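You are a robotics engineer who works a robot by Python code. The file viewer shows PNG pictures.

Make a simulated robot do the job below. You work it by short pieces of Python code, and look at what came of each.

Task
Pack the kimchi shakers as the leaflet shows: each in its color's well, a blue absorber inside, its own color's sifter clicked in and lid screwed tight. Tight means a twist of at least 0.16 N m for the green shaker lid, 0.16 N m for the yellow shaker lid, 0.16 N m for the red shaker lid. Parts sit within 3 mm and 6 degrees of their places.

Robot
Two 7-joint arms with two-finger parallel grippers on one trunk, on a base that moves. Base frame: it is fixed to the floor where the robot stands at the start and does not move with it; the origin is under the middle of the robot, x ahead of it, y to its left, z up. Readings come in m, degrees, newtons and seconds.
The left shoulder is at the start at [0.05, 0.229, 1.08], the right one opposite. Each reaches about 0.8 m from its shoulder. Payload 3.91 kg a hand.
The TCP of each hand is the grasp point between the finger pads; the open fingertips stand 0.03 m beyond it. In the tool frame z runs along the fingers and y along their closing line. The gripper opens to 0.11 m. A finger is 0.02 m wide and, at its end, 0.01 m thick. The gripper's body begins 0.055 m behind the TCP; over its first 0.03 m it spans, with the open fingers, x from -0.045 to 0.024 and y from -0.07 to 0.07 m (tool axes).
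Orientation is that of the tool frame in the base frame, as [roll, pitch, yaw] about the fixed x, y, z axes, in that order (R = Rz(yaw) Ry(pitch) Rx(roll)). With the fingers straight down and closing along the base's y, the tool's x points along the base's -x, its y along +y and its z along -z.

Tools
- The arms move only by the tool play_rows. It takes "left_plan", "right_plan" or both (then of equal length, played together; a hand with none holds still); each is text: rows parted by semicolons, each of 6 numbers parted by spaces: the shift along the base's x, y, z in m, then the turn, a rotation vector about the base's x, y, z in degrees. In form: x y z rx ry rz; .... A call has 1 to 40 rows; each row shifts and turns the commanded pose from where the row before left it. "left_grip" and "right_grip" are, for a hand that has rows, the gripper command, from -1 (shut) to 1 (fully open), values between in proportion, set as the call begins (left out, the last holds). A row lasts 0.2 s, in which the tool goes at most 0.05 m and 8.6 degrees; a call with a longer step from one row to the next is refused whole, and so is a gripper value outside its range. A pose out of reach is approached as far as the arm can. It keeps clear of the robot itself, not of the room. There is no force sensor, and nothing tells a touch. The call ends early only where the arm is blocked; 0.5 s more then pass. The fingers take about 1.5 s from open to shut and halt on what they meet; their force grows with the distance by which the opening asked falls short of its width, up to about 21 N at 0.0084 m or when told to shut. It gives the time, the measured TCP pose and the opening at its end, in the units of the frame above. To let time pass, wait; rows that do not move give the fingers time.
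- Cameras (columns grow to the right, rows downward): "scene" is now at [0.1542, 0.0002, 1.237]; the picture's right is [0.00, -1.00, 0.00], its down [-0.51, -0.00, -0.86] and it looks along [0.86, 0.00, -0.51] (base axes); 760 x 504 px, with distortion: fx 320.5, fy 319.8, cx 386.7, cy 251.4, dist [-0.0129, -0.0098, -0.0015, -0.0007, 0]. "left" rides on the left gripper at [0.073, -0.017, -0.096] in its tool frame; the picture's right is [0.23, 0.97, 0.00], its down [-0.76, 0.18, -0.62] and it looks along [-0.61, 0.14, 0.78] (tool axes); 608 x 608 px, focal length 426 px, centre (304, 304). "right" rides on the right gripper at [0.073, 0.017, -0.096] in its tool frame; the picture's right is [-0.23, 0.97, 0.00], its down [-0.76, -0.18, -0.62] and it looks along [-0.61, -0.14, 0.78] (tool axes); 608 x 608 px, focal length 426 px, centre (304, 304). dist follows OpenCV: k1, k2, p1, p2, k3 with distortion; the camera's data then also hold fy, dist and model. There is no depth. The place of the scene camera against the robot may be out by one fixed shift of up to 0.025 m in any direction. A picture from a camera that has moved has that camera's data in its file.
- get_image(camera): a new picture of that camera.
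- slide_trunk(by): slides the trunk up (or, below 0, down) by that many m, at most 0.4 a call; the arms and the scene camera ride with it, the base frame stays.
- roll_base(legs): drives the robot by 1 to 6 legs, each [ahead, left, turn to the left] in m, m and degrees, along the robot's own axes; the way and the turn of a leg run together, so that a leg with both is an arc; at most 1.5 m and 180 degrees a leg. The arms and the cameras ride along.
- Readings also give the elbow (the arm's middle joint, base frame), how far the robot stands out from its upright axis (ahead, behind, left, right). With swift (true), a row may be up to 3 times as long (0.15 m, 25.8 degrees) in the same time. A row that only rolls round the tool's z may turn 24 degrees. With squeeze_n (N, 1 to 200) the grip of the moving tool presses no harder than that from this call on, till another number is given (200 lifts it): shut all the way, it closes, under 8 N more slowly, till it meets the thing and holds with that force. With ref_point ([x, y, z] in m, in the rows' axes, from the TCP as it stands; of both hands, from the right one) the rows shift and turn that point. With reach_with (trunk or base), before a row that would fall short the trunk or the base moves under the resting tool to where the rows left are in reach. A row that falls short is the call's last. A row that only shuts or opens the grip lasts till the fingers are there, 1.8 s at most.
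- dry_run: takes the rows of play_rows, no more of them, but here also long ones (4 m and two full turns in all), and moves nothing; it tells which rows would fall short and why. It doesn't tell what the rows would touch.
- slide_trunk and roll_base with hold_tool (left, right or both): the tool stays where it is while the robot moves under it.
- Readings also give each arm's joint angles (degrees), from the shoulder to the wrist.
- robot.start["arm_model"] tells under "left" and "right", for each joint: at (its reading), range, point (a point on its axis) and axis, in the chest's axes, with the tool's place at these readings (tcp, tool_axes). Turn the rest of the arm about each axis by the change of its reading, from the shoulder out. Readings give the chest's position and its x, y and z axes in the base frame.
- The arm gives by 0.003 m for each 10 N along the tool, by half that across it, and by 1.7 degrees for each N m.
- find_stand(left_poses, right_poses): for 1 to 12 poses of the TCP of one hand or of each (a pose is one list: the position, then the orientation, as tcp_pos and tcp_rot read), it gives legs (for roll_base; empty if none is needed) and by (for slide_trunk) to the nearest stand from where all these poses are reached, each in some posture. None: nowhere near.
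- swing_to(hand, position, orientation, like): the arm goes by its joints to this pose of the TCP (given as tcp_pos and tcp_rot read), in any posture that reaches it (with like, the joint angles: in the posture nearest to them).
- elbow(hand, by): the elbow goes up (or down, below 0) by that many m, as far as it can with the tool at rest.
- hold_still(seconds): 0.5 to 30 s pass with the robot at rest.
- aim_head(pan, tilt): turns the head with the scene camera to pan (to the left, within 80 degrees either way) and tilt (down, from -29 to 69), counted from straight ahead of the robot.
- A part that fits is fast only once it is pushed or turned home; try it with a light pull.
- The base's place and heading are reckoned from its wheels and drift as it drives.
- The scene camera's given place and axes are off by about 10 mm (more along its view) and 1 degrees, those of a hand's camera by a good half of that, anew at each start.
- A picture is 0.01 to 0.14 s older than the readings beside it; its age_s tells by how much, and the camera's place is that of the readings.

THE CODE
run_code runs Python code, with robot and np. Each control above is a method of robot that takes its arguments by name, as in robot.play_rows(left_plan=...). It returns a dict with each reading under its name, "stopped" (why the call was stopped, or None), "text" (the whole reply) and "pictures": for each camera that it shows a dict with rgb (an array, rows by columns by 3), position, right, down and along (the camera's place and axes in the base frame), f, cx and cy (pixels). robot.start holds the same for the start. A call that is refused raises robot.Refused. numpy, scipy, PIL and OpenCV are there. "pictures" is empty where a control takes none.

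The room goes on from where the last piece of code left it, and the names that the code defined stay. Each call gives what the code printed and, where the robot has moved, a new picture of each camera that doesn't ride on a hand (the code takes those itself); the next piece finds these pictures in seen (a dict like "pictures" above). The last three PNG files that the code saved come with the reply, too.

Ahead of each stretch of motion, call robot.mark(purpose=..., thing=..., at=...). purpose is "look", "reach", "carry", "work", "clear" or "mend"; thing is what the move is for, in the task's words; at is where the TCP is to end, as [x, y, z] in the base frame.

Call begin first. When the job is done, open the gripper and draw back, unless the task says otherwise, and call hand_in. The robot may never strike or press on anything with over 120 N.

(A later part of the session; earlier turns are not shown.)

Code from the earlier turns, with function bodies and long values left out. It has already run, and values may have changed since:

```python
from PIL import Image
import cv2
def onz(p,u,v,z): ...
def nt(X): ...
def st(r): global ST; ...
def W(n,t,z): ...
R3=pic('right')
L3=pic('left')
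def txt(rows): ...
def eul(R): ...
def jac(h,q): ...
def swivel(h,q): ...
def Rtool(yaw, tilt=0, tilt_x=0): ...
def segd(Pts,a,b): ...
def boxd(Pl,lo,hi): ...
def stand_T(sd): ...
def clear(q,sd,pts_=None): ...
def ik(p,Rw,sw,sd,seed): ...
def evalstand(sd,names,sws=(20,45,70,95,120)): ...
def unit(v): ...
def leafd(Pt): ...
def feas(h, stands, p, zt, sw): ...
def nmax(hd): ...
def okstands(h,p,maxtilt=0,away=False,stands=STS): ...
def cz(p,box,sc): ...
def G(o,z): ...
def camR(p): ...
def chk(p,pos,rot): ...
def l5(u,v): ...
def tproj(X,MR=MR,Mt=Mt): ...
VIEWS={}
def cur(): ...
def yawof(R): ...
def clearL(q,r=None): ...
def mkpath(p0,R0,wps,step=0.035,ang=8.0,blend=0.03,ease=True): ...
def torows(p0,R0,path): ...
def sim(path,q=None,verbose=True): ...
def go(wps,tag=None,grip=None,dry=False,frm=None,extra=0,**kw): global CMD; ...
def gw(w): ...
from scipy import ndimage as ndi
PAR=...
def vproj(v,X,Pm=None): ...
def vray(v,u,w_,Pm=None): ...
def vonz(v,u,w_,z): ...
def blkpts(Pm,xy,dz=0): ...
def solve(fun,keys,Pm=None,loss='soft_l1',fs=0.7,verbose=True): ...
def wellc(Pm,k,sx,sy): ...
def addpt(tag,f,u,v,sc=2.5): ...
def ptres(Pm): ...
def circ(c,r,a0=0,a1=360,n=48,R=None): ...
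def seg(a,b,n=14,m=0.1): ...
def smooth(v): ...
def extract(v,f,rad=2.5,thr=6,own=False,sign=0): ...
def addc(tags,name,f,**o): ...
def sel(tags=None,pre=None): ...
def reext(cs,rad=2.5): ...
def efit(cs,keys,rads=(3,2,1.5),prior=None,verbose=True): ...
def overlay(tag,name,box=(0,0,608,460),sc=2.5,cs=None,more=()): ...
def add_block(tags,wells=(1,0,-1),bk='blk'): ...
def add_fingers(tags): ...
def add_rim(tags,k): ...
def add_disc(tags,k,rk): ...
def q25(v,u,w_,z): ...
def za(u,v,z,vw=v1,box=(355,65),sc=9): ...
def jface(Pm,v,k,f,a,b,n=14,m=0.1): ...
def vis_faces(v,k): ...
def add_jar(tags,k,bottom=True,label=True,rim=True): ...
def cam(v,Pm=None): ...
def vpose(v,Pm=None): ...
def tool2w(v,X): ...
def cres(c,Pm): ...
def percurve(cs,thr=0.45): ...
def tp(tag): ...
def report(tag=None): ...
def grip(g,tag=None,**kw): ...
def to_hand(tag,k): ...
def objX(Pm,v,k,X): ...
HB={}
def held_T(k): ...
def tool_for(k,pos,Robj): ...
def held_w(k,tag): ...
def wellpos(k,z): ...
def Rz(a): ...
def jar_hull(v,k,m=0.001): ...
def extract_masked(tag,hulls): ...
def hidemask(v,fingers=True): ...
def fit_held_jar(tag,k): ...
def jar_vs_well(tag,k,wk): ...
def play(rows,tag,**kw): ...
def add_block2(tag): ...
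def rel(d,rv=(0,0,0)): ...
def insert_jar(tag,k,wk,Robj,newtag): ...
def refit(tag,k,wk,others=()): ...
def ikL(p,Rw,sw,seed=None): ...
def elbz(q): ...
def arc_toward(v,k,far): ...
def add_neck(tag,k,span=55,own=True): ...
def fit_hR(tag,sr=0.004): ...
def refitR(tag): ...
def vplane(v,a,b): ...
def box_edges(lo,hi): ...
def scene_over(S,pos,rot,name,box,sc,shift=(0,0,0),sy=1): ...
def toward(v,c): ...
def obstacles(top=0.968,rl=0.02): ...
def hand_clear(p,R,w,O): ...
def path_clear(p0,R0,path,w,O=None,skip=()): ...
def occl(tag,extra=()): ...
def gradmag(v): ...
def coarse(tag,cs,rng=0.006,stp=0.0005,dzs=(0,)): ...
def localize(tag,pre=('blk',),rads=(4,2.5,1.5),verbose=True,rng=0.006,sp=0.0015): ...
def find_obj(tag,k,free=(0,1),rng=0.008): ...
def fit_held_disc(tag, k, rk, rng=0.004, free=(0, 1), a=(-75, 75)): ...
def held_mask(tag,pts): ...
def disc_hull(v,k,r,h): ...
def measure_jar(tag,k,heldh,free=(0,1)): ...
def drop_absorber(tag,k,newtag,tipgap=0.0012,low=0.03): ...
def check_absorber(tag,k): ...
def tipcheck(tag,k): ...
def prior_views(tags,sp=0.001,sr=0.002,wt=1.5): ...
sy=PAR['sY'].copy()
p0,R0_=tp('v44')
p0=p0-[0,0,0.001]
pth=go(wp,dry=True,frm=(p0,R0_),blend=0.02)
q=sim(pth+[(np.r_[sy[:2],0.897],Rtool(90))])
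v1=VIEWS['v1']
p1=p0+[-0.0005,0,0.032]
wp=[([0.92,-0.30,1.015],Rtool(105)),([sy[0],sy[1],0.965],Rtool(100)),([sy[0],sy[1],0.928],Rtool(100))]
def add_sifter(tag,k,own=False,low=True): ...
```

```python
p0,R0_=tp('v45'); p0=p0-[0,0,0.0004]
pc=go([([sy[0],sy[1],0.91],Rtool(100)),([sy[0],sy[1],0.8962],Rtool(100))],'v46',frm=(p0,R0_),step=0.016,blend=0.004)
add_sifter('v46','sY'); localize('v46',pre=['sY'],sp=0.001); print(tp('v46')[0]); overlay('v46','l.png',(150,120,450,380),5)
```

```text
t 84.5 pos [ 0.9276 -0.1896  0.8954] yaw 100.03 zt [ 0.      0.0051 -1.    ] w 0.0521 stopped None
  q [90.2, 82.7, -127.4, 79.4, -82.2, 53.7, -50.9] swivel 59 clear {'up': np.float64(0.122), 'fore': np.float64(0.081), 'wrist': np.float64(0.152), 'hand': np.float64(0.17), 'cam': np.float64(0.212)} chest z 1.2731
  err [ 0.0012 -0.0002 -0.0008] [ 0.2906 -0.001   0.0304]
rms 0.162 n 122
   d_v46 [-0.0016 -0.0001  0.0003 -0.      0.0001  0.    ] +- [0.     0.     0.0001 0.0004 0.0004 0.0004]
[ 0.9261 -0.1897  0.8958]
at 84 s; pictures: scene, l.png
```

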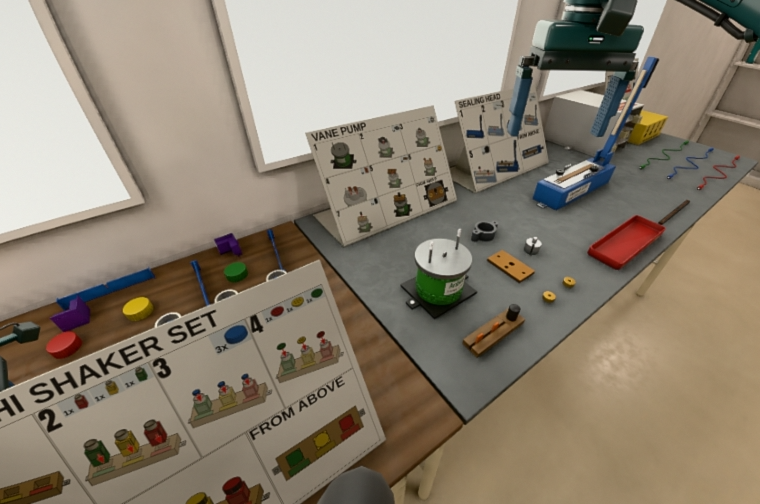

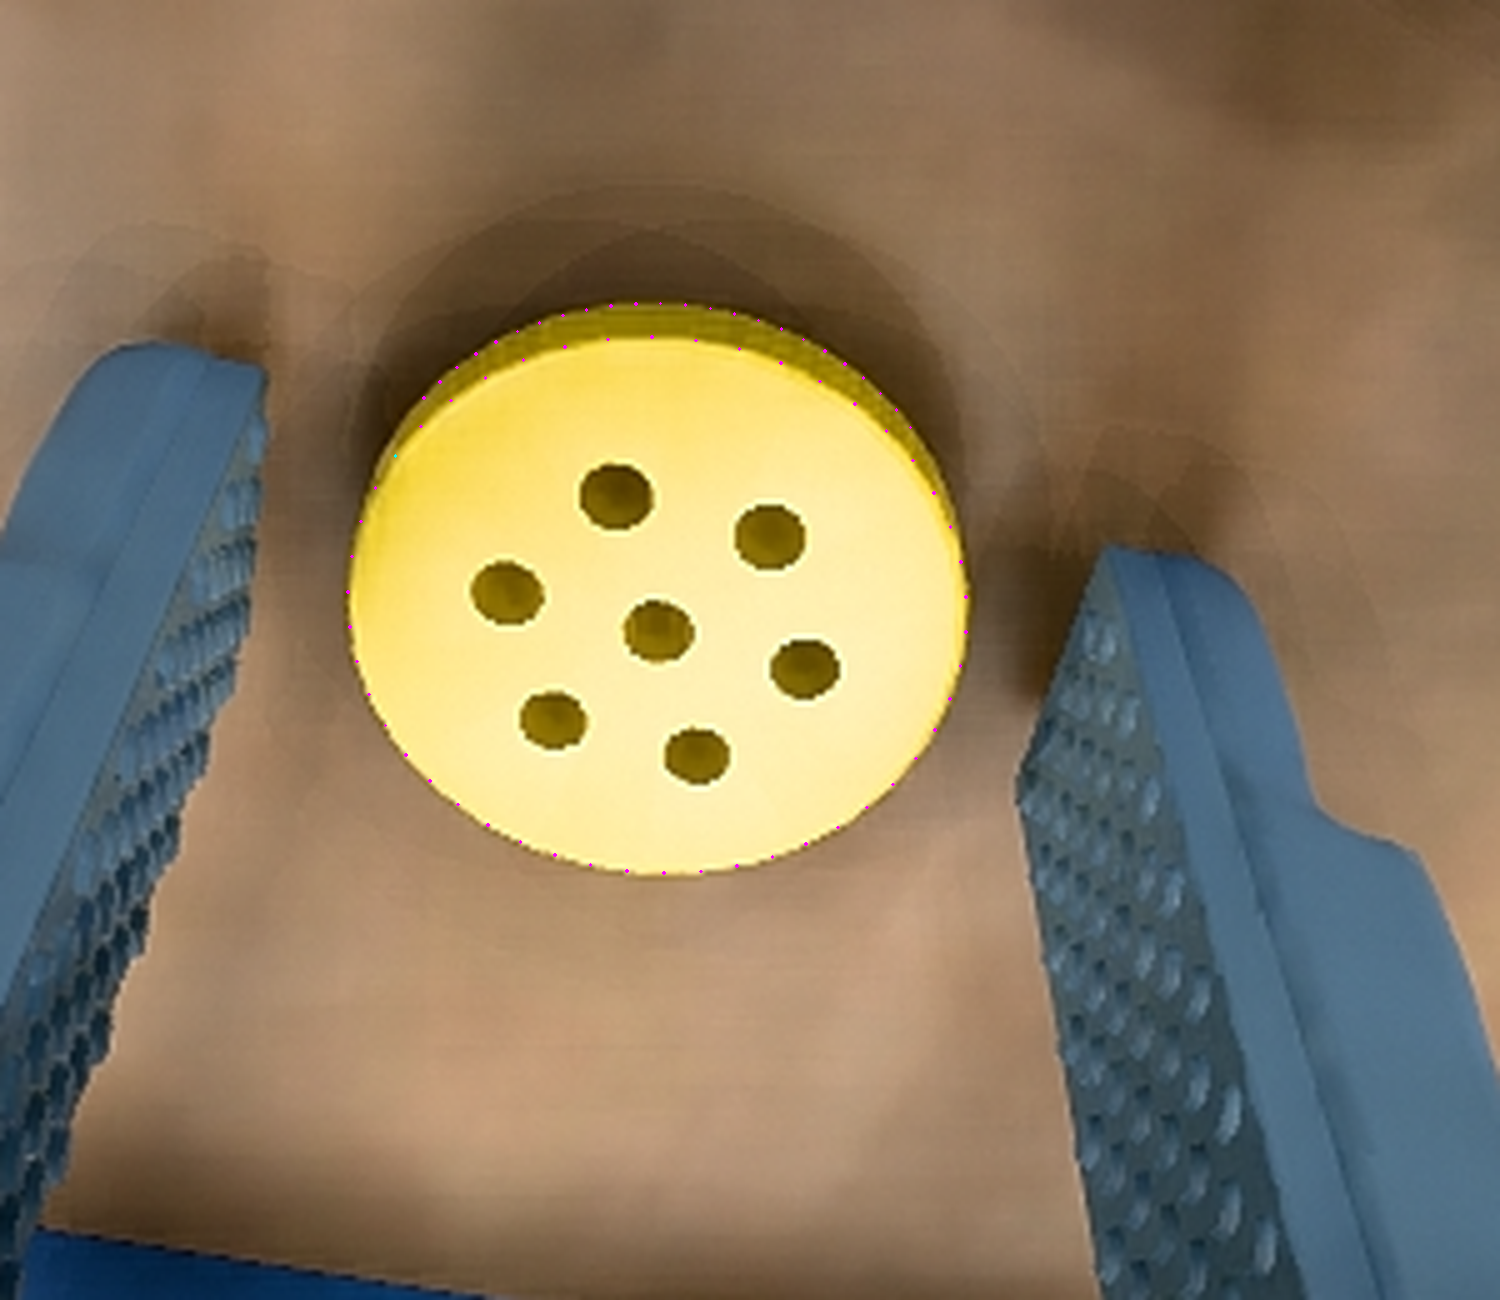

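```python
def grab_sifter(k,pretag,tag,yaw):
    grip(-1,tag,squeeze_n=200); PAR['d_'+tag]=PAR['d_'+pretag].copy()
    p,R=tp(pretag); HB['hS']=(R.inv()*Rz(yaw)).as_matrix(); PAR['hS']=np.r_[R.inv().apply(PAR[k][:3]-p),0,0,0]; print('expected',PAR['hS']); fit_hS(tag)
def fit_hS(tag,free=(0,1,2,3,4),rng=0.002):
    for nm,(a0,a1_) in (('n',(180-58,180+58)),('f',(-62,62))):
        addc(tag,'hS_'+nm,lambda Pm,v,a0=a0,a1_=a1_:objX(Pm,v,'hS',circ([0,0,0],Pm['rS'][0],a0,a1_,36)),own=True)
    addc(tag,'hS_low',lambda Pm,v:objX(Pm,v,'hS',circ([0,0,-Pm['sth'][0]],Pm['rS'][0],180-45,180+45,24)),own=True)
    cs=sel([tag],pre=['hS_']); d,sc,n=coarse(tag,cs,rng,stp=0.0002); PAR['hS'][:3]+=tp(tag)[1].inv().apply(d)
    efit(cs,{'hS':list(free)},rads=(2.5,1.5),prior=lambda Pm:np.tile(Pm['hS'][3:5]/0.02*0.25,4)); percurve(cs,0.5)
grab_sifter('sY','v46','v47',100); overlay('v47','l.png',(150,120,450,380),5)
```

```text
t 85.0 pos [ 0.9277 -0.1896  0.8954] yaw 100.03 zt [ 0.0003  0.0047 -1.    ] w 0.0381 stopped None
  q [90.2, 82.7, -127.4, 79.4, -82.2, 53.7, -50.9] swivel 59 clear {'up': np.float64(0.122), 'fore': np.float64(0.081), 'wrist': np.float64(0.151), 'hand': np.float64(0.17), 'cam': np.float64(0.212)} chest z 1.2731
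expected [-0.0001 -0.0005  0.0249  0.      0.      0.    ]
rms 0.196 n 102
   hS [ 0.     -0.      0.0247  0.0025  0.0027  0.    ] +- [0.0001 0.     0.0001 0.0022 0.0025]
at 85 s; pictures: scene, l.png
```

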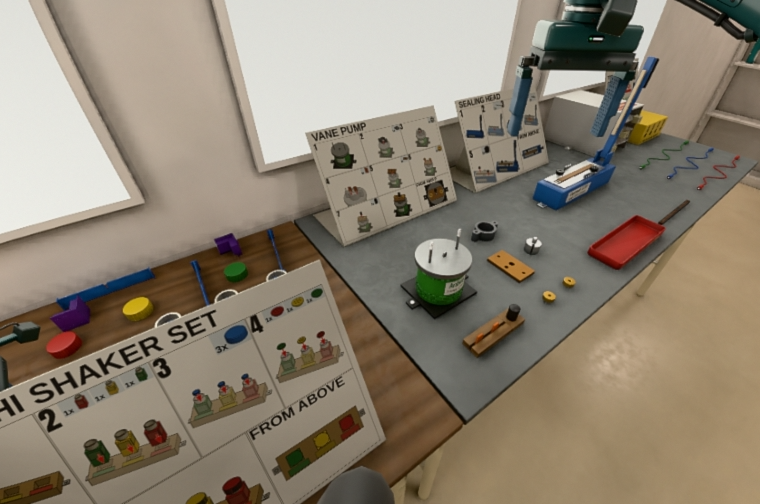

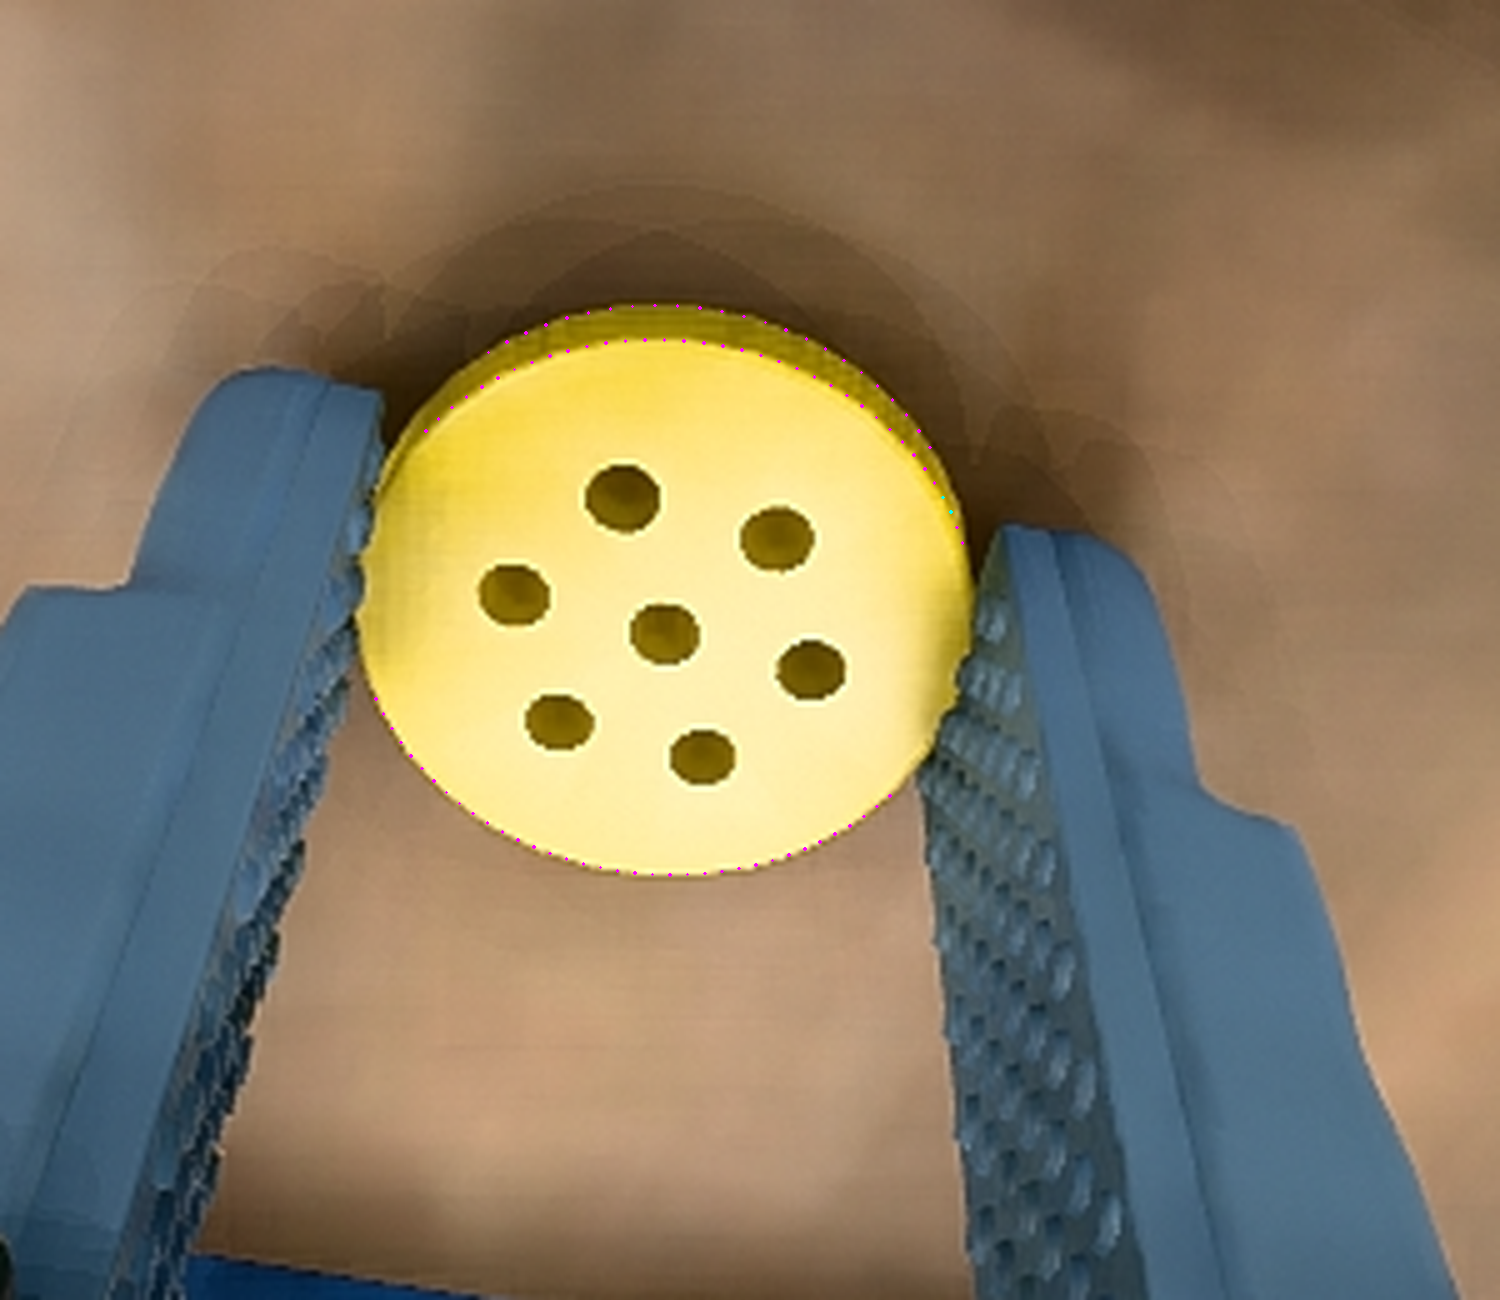

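```python
p0,R0_=tp('v47'); wy=PAR['wY'][:3]; tgt=tool_for('hS',wy+[0,0,0.0155],Rz(100))
wp=[(p0+[0,0,0.055],R0_),([0.92,-0.31,1.025],Rtool(100)),(tgt[0]+[0,0,0.016],tgt[1]),tgt]
pth=mkpath(p0,R0_,wp,step=0.035,blend=0.02); path_clear(p0,R0_,pth,0.038); sim(pth)
robot.mark(purpose="carry",thing="yellow sifter",at=list(W(*tgt[0]-[0,0,0.0105])))
pc=go(wp,'v48',frm=(p0,R0_),step=0.035,blend=0.02)
def meas_sifter(tag,k,free=(0,1,2,3,4)):
    fit_hS(tag,free); measure_jar(tag,k,disc_hull(VIEWS[tag],'hS',.0198,.005)+disc_hull(VIEWS[tag],'hS',.0168,.011))
    hp,hR=held_w('hS',tag); print('sifter top - rim',hp-PAR[k][:3],'tilt',hR.as_euler('xyz',degrees=True)[:2],'tcp z %.4f'%tp(tag)[0][2])
meas_sifter('v48','wY'); overlay('v48','l.png')
```

```text
hand clearance {'leaf': 0.113, 'rib': 0.146, 'wG': 0.026, 'wY': 0.01, 'wR': 0.063, 'blk': 0.083}
sim: rows 14 worst (np.float64(0.085), 'fore', 0) q [  96.   44. -114.   82.  -82.   72.   -9.] swivel 72
t 88.3 pos [ 0.9043 -0.537   1.0084] yaw 100.16 zt [-0.0022  0.0004 -1.    ] w 0.0381 stopped None
  q [92.4, 45.9, -107.4, 83.1, -86.2, 74.6, -8.6] swivel 77 clear {'up': np.float64(0.091), 'fore': np.float64(0.109), 'wrist': np.float64(0.122), 'hand': np.float64(0.097), 'cam': np.float64(0.169)} chest z 1.2731
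  err [0.0002 0.0006 0.0002] [-0.3953 -0.0475  0.1301]
rms 0.306 n 97
   hS [-0.     -0.0001  0.0248 -0.0033 -0.0039  0.    ] +- [0.0001 0.     0.0002 0.0042 0.0044]
rms 0.171 n 153
   d_v48 [-0.0013  0.0002 -0.     -0.0008 -0.     -0.0005] +- [0.0001 0.     0.0001 0.0004 0.0004 0.0002]
rms 0.319 n 45
   wY [ 0.904  -0.5374  0.968   0.      0.      0.    ] +- [0. 0.]
sifter top - rim [-0.001   0.0007  0.0155] tilt [0.36   0.0664] tcp z 1.0084
at 88 s; pictures: scene, l.png
```

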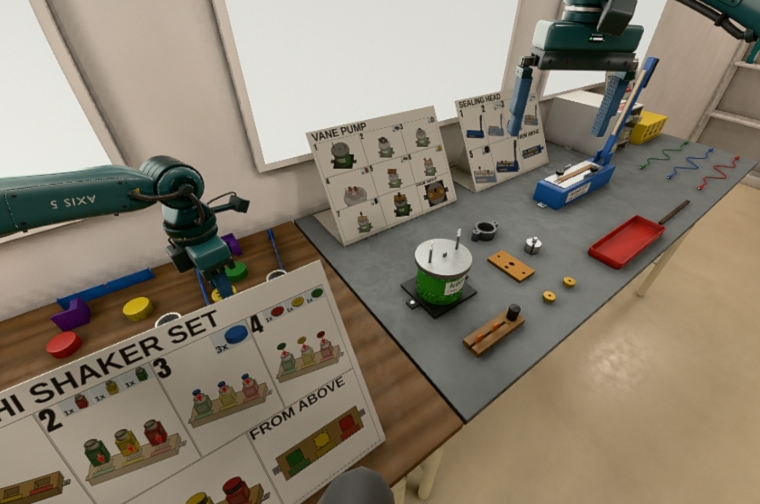

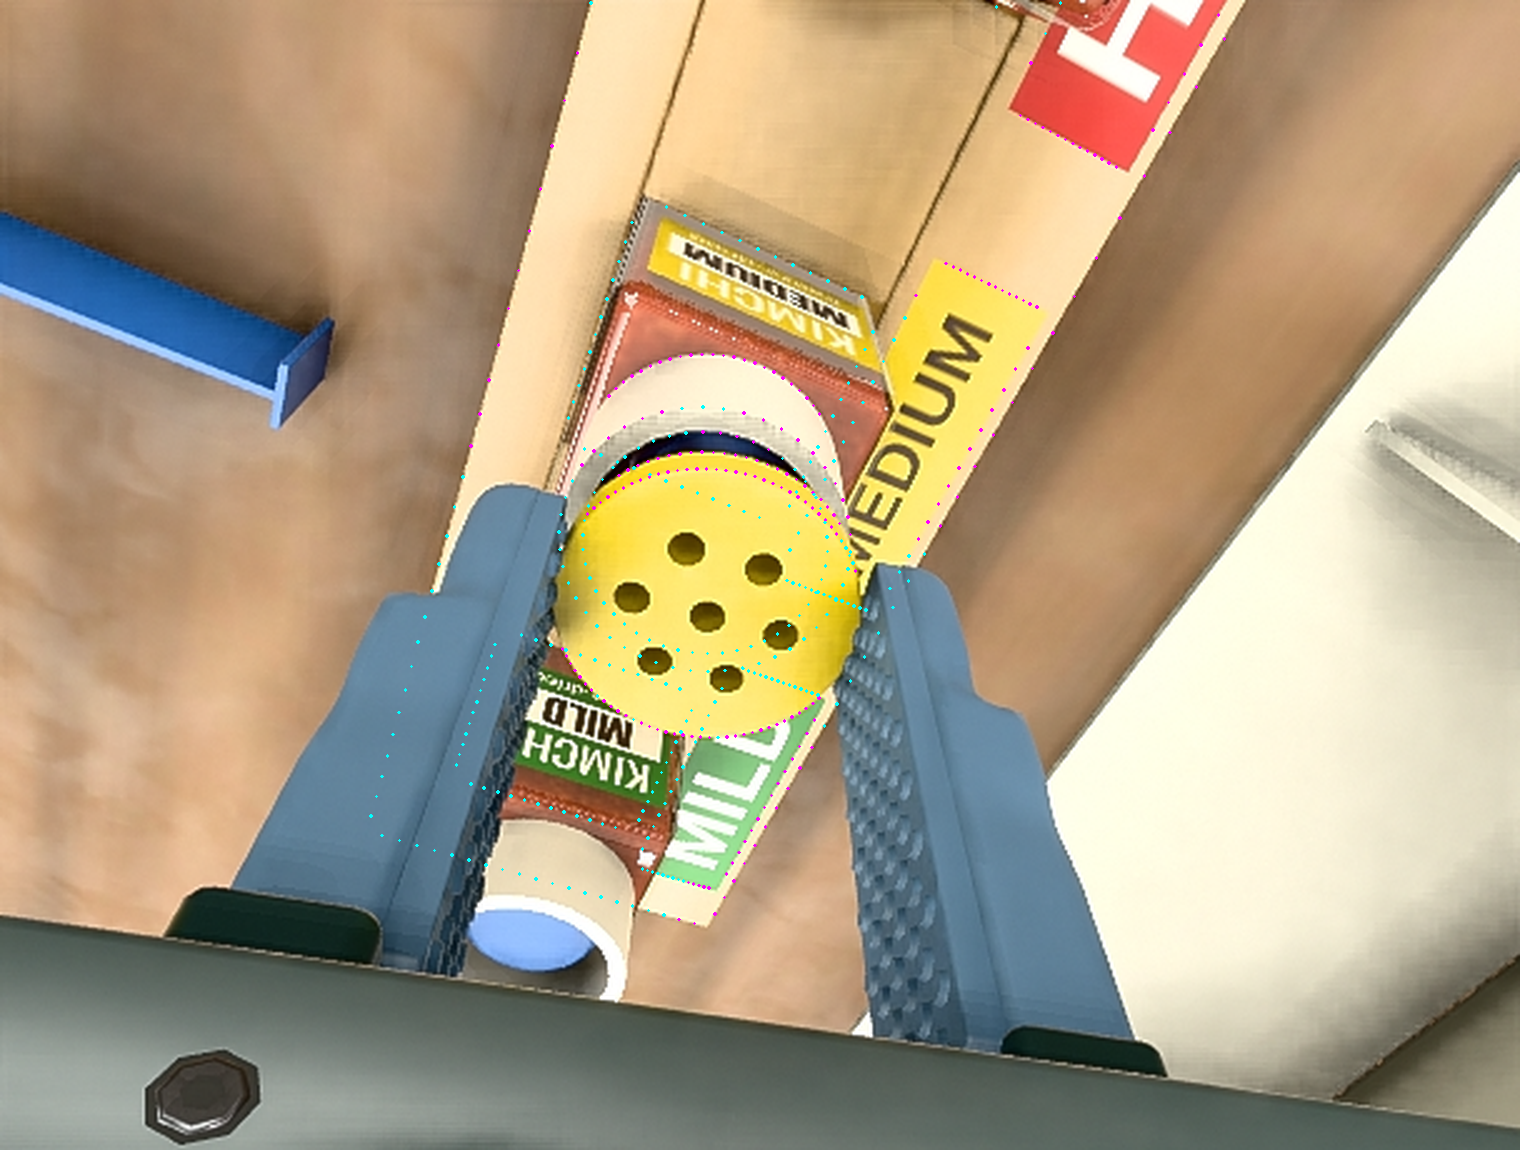

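```python
def lower_to(tag,hk,k,ztop,newtag,first=0.002):
    hp,hR=held_w(hk,tag); d=PAR[k][:3]+[0,0,ztop]-hp
    play([rel([d[0],d[1],-first]),rel([0,0,(d[2]+first)*0.6]),rel([0,0,(d[2]+first)*0.4])],newtag); return d
print(lower_to('v48','hS','wY',0.0062,'v49',first=0.0015)); meas_sifter('v49','wY'); overlay('v49','l.png',(150,120,450,380),5)
```

```text
t 89.2 pos [ 0.9064 -0.5372  0.999 ] yaw 100.04 zt [-0.003  -0.0015 -1.    ] w 0.0381 stopped None
  q [91.3, 45.3, -107.5, 82.0, -86.5, 73.6, -9.0] swivel 77 clear {'up': np.float64(0.088), 'fore': np.float64(0.105), 'wrist': np.float64(0.123), 'hand': np.float64(0.099), 'cam': np.float64(0.171)} chest z 1.2731
[ 0.001  -0.0007 -0.0093]
rms 0.687 n 100
   hS [ 0.0005 -0.      0.024   0.0074  0.0037  0.    ] +- [0.0003 0.0001 0.0006 0.0101 0.0117]
    v49 hS_n 32 mean -0.28 rms 0.55
    v49 hS_low 24 mean 1.00 rms 1.17
rms 0.174 n 154
   d_v49 [-0.0023 -0.0005 -0.     -0.0001 -0.      0.0009] +- [0.     0.     0.0001 0.0003 0.0004 0.0002]
rms 0.329 n 28
   wY [ 0.904  -0.5374  0.968   0.      0.      0.    ] +- [0.0001 0.    ]
sifter top - rim [ 0.0001 -0.0008  0.0069] tilt [-0.1925  0.5605] tcp z 0.9989
at 89 s; pictures: scene, l.png
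```

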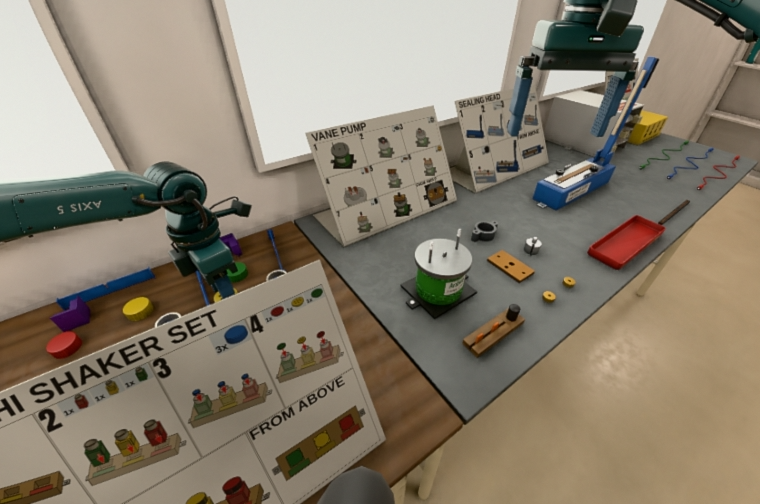

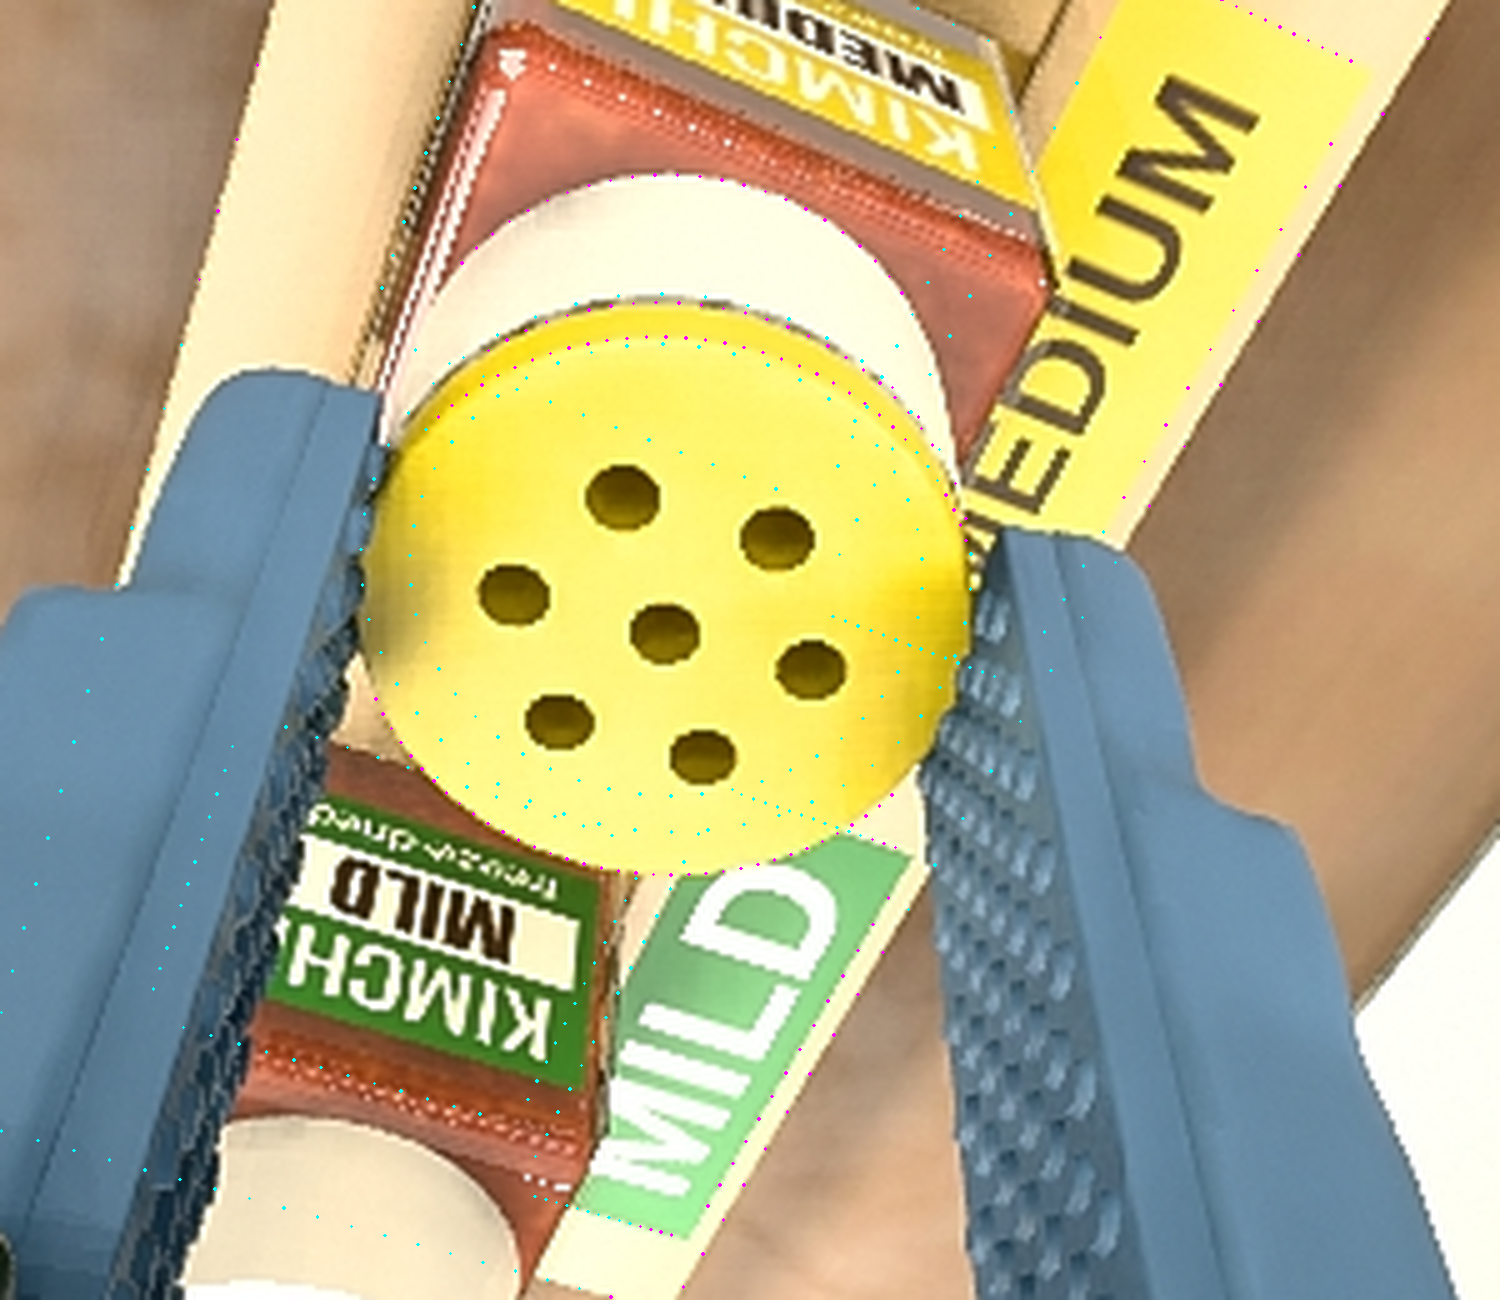

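```python
def holes(v,guess,rad=10):
    im=v['pic']['rgb'].astype(float).sum(2); out=[]
    for g_ in guess:
        c=np.array(g_,float)
        for it in range(3):
            x0,y0=int(round(c[0])),int(round(c[1])); yy,xx=np.mgrid[y0-rad:y0+rad+1,x0-rad:x0+rad+1]; pa=im[yy,xx]; rr=np.hypot(xx-c[0],yy-c[1])
            bg=np.median(pa[(rr>rad-1.5)&(rr<=rad)]); fg=np.percentile(pa[rr<rad*0.55],50); w=np.clip((bg-pa)/(bg-fg+1e-6),0,1); w=np.clip((w-0.3)/0.4,0,1)*(rr<=rad-0.5)
            if w.sum()>0: c=np.array([(w*xx).sum(),(w*yy).sum()])/w.sum()
        out.append(c)
    return np.array(out)
def init_holes(tag):
    global HOL
    v=VIEWS[tag]; c=vproj(v,objX(PAR,v,'hS',[0,0,0]))[0]; im=ndi.gaussian_filter(v['pic']['rgb'].astype(float).sum(2),2)
    best=min((np.mean([im[int(round(p[1])),int(round(p[0]))] for p in vproj(v,objX(PAR,v,'hS',circ([0,0,0],.0098,a,a+360,6)))]),a) for a in range(0,60,2))[1]
    uv=holes(v,np.r_[[c],vproj(v,objX(PAR,v,'hS',circ([0,0,0],.0098,best,best+360,6)))])
    hp,hR=held_w('hS',tag); nz=hR.apply([0,0,1]); HOL=[]
    for u,w_ in uv:
        o,d=vray(v,u,w_); HOL.append(hR.inv().apply(o+d*((hp-o)@nz)/(d@nz)-hp))
    HOL=np.array(HOL); VIEWS[tag]['huv']=uv; print('holes',HOL[0],np.linalg.norm(HOL[1:]-HOL[0],axis=1))
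def track_holes(tag,free=(0,1,2,3,4,5)):
    v=VIEWS[tag]; uv=holes(v,vproj(v,objX(PAR,v,'hS',HOL))); q0=PAR['hS'].copy(); v['huv']=uv
    s=solve(lambda Pm:np.r_[(vproj(v,objX(Pm,v,'hS',HOL))-uv).ravel(),(Pm['hS'][3:]-q0[3:])/0.02*0.1,(Pm['hS'][:3]-q0[:3])/0.002*0.1],{'hS':list(free)},loss='linear',verbose=False)
    print('in-hand',PAR['hS'],'change mm',(PAR['hS'][:3]-q0[:3])*1000,'rms %.2f'%np.sqrt(np.mean(s.fun**2)))
def meas_sifter(tag,k,jfree=(0,1)):
    track_holes(tag); v=VIEWS[tag]; hh=disc_hull(v,'hS',.0198,.005)+disc_hull(v,'hS',.0168,.011)
    measure_jar(tag,k,hh,free=jfree)
    hp,hR=held_w('hS',tag); print('sifter top - rim',hp-PAR[k][:3],'tilt',hR.as_euler('xyz',degrees=True)[:2],'tcp z %.4f'%tp(tag)[0][2])
PAR['hS']=np.array([0,0,0.0247,0.001,0.001,0.]); init_holes('v47'); meas_sifter('v49','wY')
robot.mark(purpose="work",thing="yellow sifter",at=list(W(*(tp('v49')[0]-[0,0,0.0012]))))
pc=play([rel([0,0.0002,-0.002]),rel([0,0,-0.002]),rel([0,0,-0.002]),rel([0,0,-0.0012])],'v50'); meas_sifter('v50','wY'); overlay('v50','l.png',(150,120,450,380),5,cs=[])
```

```text
holes [ 0.0002 -0.     -0.    ] [0.0098 0.0098 0.0099 0.0099 0.0098 0.0098]
in-hand [ 0.     -0.      0.0247  0.0018  0.0004 -0.0003] change mm [ 0.015  -0.0011  0.0108] rms 0.03
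rms 0.175 n 157
   d_v49 [-0.0023 -0.0005 -0.0001 -0.0001  0.      0.0009] +- [0.     0.     0.0001 0.0003 0.0004 0.0002]
rms 0.111 n 24
   wY [ 0.904  -0.5374  0.968   0.      0.      0.    ] +- [0. 0.]
sifter top - rim [ 0.0001 -0.0003  0.0062] tilt [0.1256 0.3742] tcp z 0.9989
t 90.1 pos [ 0.9058 -0.5385  0.9977] yaw 100.09 zt [-0.0007 -0.0006 -1.    ] w 0.0381 stopped None
  q [91.0, 45.2, -107.5, 81.8, -86.7, 73.4, -9.0] swivel 77 clear {'up': np.float64(0.087), 'fore': np.float64(0.104), 'wrist': np.float64(0.123), 'hand': np.float64(0.099), 'cam': np.float64(0.17)} chest z 1.2734
in-hand [-0.      0.      0.0248  0.0008 -0.003  -0.0006] change mm [-0.0329  0.0054  0.0834] rms 0.03
rms 0.186 n 155
   d_v50 [-0.0015  0.0006  0.0002 -0.0006 -0.0001  0.0004] +- [0.     0.     0.0001 0.0004 0.0004 0.0002]
rms 0.109 n 24
   wY [ 0.9041 -0.5377  0.968   0.      0.      0.    ] +- [0. 0.]
sifter top - rim [ 0.0001 -0.0002  0.0051] tilt [0.0493 0.1706] tcp z 0.9979
at 90 s; pictures: scene, l.png
```

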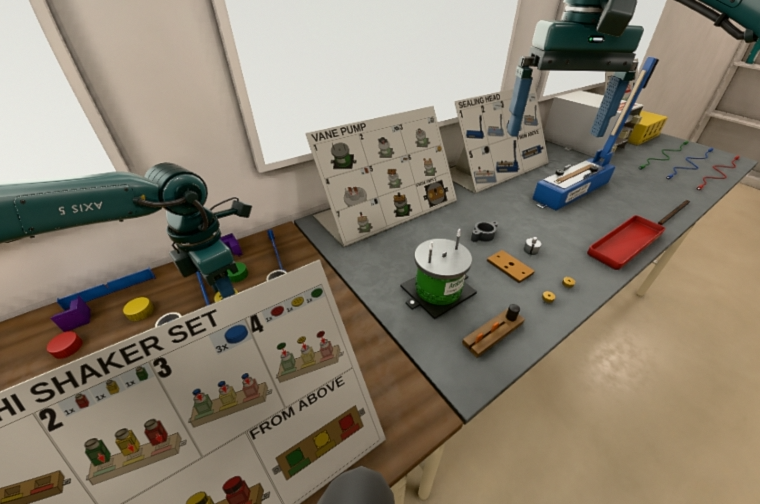

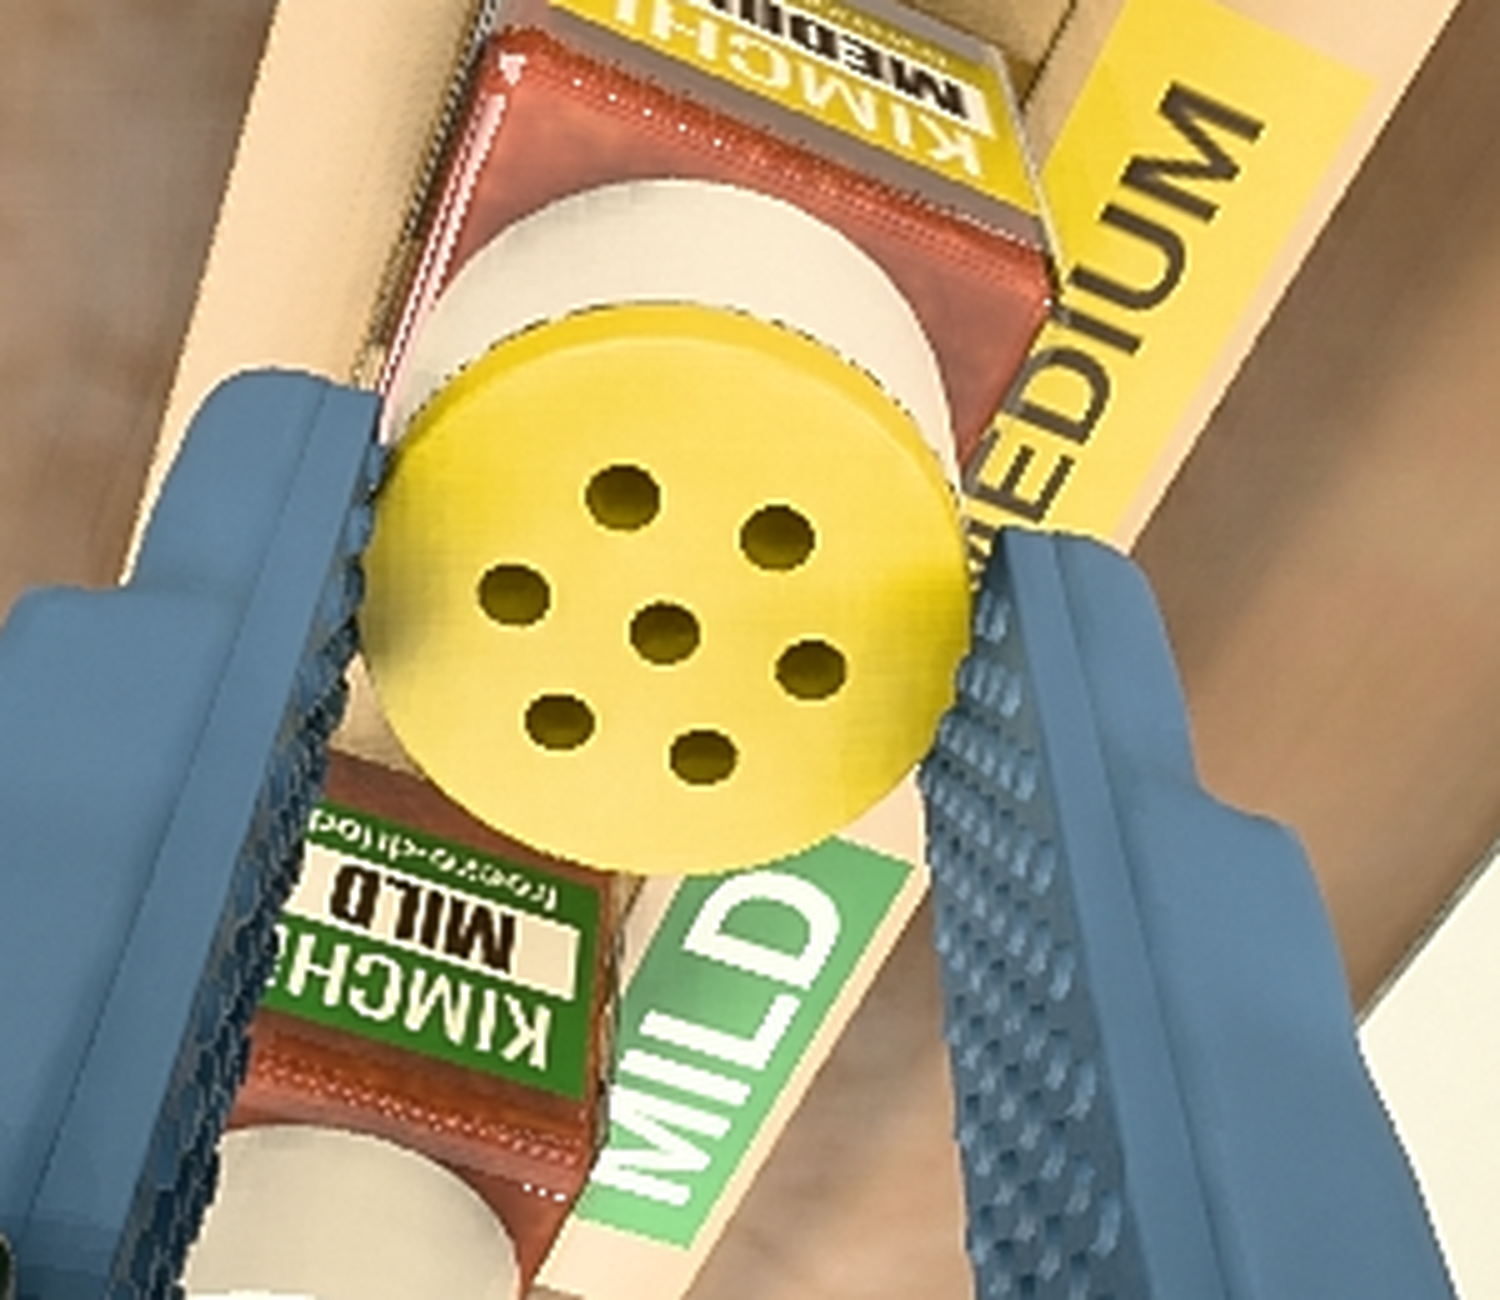

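```python
pc=play([rel([0,0,0.004]),rel([0,0,0.003]),rel([0,0,0.0025])],'v51')
def pullcheck(tag,k,ref):
    track_holes(tag); v=VIEWS[tag]; occl(tag,disc_hull(v,'hS',.0198,.005)); add_block2(tag); localize(tag,verbose=False)
    rise=tp(tag)[0][2]-tp(ref)[0][2]
    # has the jar kept its place in the picture (came along) or not?
    a=cv2.cvtColor(VIEWS[ref]['pic']['rgb'],cv2.COLOR_RGB2GRAY).astype(np.float32); b=cv2.cvtColor(v['pic']['rgb'],cv2.COLOR_RGB2GRAY).astype(np.float32)
    y0,y1,x0,x1=125,178,262,345; m=cv2.matchTemplate(b[y0-12:y1+12,x0-12:x1+12],a[y0:y1,x0:x1],cv2.TM_CCOEFF_NORMED); j=np.unravel_index(m.argmax(),m.shape)
    X=PAR[k][:3]-[0,0,0.02]; X=X+0.02*unit((cam(v)[0]-X)*[1,1,0])
    print('hand rose %.4f; jar shift in picture'%rise,(j[1]-12,j[0]-12),'score %.2f'%m.max(),'; if left behind it would be',(vproj(v,X)-vproj(VIEWS[ref],X))[0].round(1))
    A=Image.fromarray(VIEWS[ref]['pic']['rgb']).crop((200,70,400,320)).resize((800,1000),Image.LANCZOS); B=Image.fromarray(v['pic']['rgb']).crop((200,70,400,320)).resize((800,1000),Image.LANCZOS)
    C=Image.new('RGB',(1600,1000)); C.paste(A,(0,0)); C.paste(B,(800,0)); C.save('l.png')
pullcheck('v51','wY','v50')
```

```text
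t 91.0 pos [ 0.9062 -0.5383  1.0014] yaw 100.05 zt [-0.0003 -0.0025 -1.    ] w 0.0381 stopped None
  q [91.4, 45.5, -107.3, 82.3, -86.5, 73.9, -8.9] swivel 77 clear {'up': np.float64(0.088), 'fore': np.float64(0.105), 'wrist': np.float64(0.122), 'hand': np.float64(0.098), 'cam': np.float64(0.17)} chest z 1.2733
in-hand [ 0.      0.      0.0248  0.0008 -0.0025 -0.0005] change mm [ 0.0203 -0.0038 -0.0353] rms 0.03
hand rose 0.0034; jar shift in picture (np.int64(-1), np.int64(-3)) score 0.95 ; if left behind it would be [-1.  -4.8]
at 91 s; pictures: scene, l.png
```

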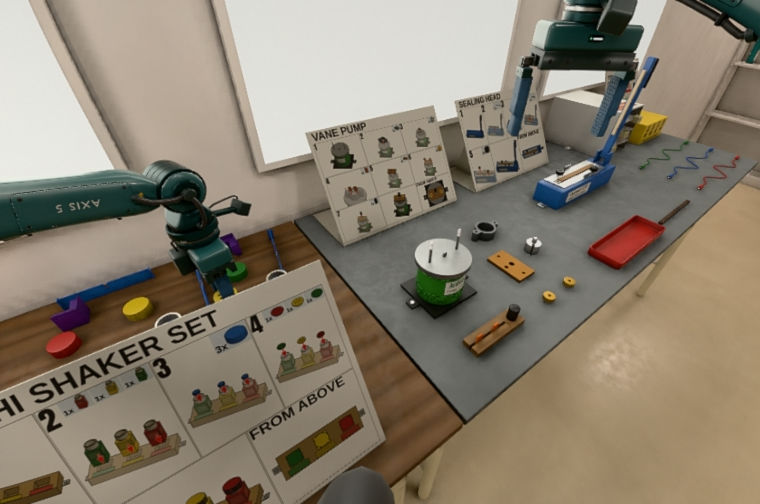

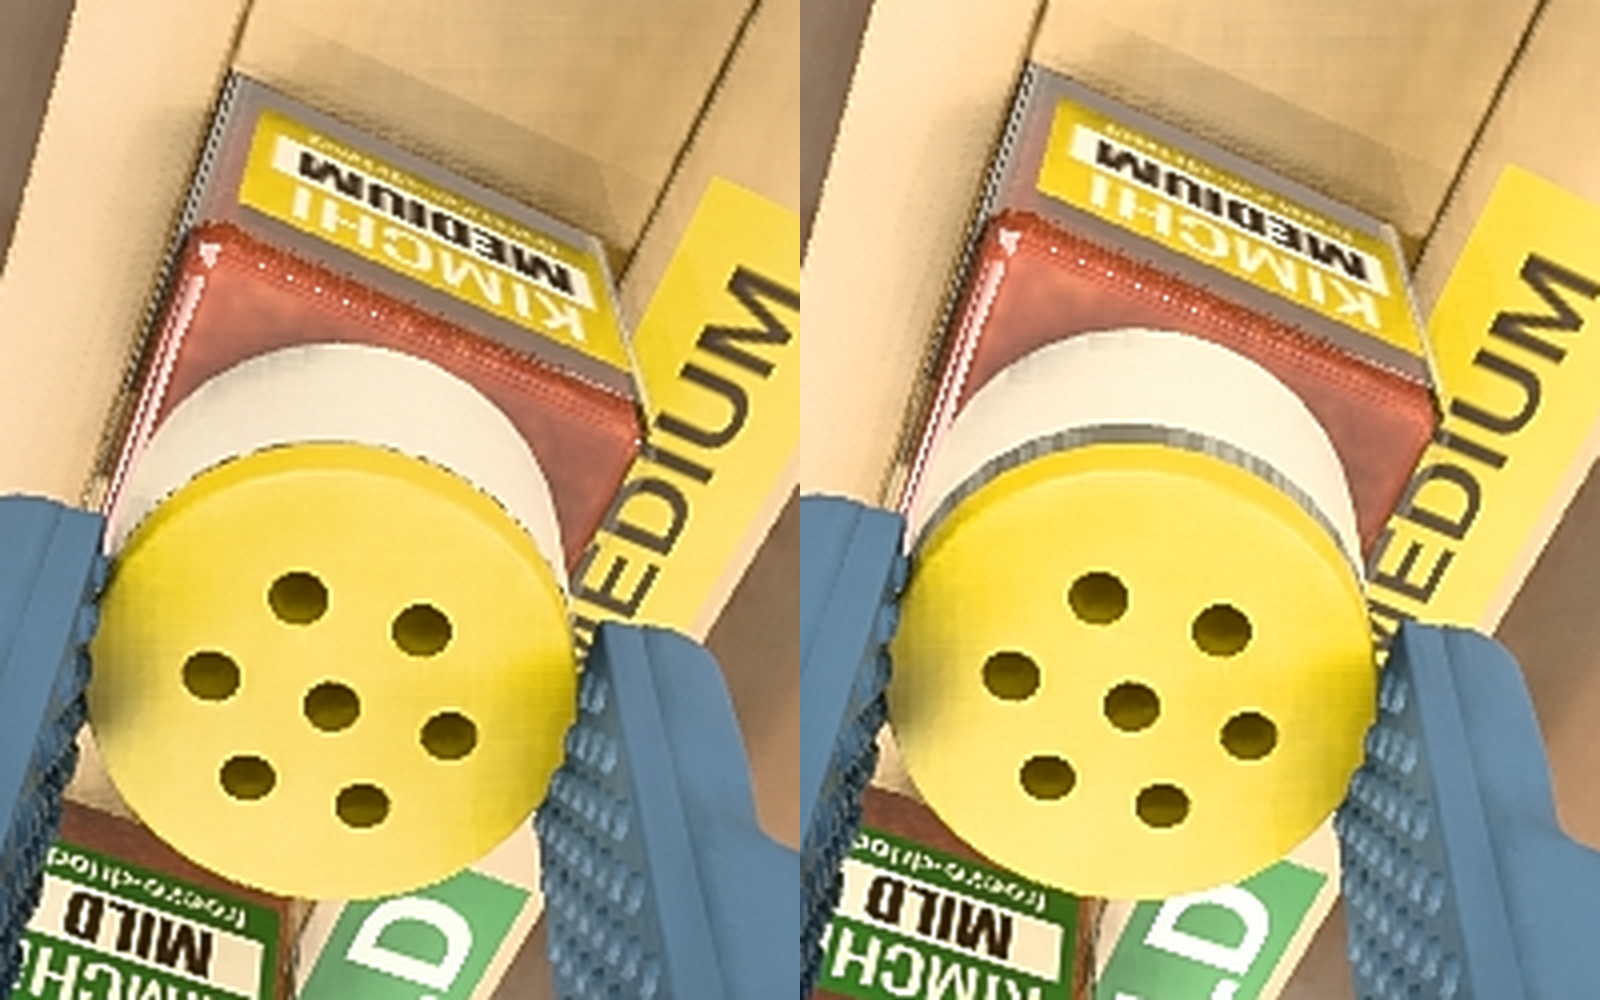

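```python
z51=tp('v51')[0]
robot.mark(purpose="mend",thing="yellow sifter",at=list(W(z51[0],z51[1],0.9995)))
pc=play([rel([0,0,0.004]),rel([0,0,0.004])],'v52'); meas_sifter('v52','wY')
print(lower_to('v52','hS','wY',0.0053,'v53',first=0.002)); meas_sifter('v53','wY')
```

```text
t 91.8 pos [ 0.9073 -0.5391  1.0103] yaw 100.03 zt [-0.0035 -0.0023 -1.    ] w 0.0381 stopped None
  q [93.7, 45.4, -109.1, 82.7, -84.9, 74.0, -9.0] swivel 76 clear {'up': np.float64(0.094), 'fore': np.float64(0.112), 'wrist': np.float64(0.123), 'hand': np.float64(0.098), 'cam': np.float64(0.17)} chest z 1.2725
in-hand [-0.      0.      0.0248  0.0009 -0.0038 -0.0002] change mm [-0.0278  0.0069  0.0535] rms 0.03
rms 0.160 n 153
   d_v52 [-0.003   0.0014 -0.0003  0.0002  0.0001  0.0009] +- [0.0001 0.     0.0001 0.0003 0.0004 0.0002]
rms 0.304 n 37
   wY [ 0.9041 -0.5374  0.968   0.      0.      0.    ] +- [0. 0.]
sifter top - rim [ 0.0001 -0.0004  0.0173] tilt [0.2128 0.1507] tcp z 1.0101
t 92.9 pos [ 0.9068 -0.5372  0.9981] yaw 100.07 zt [-0.0012 -0.0017 -1.    ] w 0.0381 stopped None
  q [92.4, 45.2, -109.3, 82.1, -85.5, 72.7, -9.2] swivel 75 clear {'up': np.float64(0.09), 'fore': np.float64(0.107), 'wrist': np.float64(0.123), 'hand': np.float64(0.099), 'cam': np.float64(0.171)} chest z 1.2725
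[-0.0001  0.0004 -0.012 ]
in-hand [-0.      0.      0.0248  0.0014 -0.0036 -0.0001] change mm [ 0.0066  0.0019 -0.0128] rms 0.02
rms 0.160 n 152
   d_v53 [-0.0023 -0.0001  0.0007 -0.0004  0.     -0.0001] +- [0.     0.     0.0001 0.0003 0.0004 0.0002]
rms 0.318 n 30
   wY [ 0.904  -0.5374  0.968   0.      0.      0.    ] +- [0.0001 0.    ]
sifter top - rim [0.0004 0.0001 0.006 ] tilt [0.0579 0.1838] tcp z 0.9988
at 93 s; pictures: scene
```

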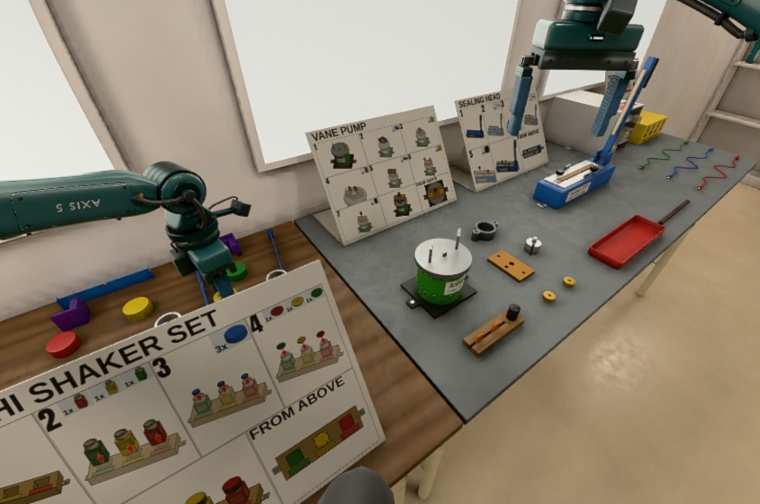

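```python
pc=play([rel([-0.0003,0,0.0003]),rel([0,0,0.0004]),rel([0,0,0])],'v54',left_grip=gw(0.046))
PAR['hS'][2]+=0.0015; meas_sifter('v54','wY'); overlay('v54','l.png',(200,70,400,320),5,cs=[])
```

```text
t 93.8 pos [ 0.9063 -0.5376  0.9973] yaw 100.07 zt [-0.0018 -0.001  -1.    ] w 0.046 stopped None
  q [92.3, 45.2, -109.3, 82.1, -85.6, 72.6, -9.1] swivel 75 clear {'up': np.float64(0.09), 'fore': np.float64(0.106), 'wrist': np.float64(0.124), 'hand': np.float64(0.1), 'cam': np.float64(0.171)} chest z 1.2725
in-hand [ 0.0003  0.0002  0.0234 -0.0002 -0.0023  0.0105] change mm [ 0.3679  0.1834 -2.8531] rms 0.05
rms 0.181 n 156
   d_v54 [-0.0018  0.0005  0.0003 -0.0005 -0.      0.0003] +- [0.     0.     0.0001 0.0004 0.0004 0.0002]
rms 0.228 n 27
   wY [ 0.904  -0.5375  0.968   0.      0.      0.    ] +- [0. 0.]
sifter top - rim [ 0.0003 -0.      0.0062] tilt [0.1736 0.2178] tcp z 0.9976
at 94 s; pictures: scene, l.png
```

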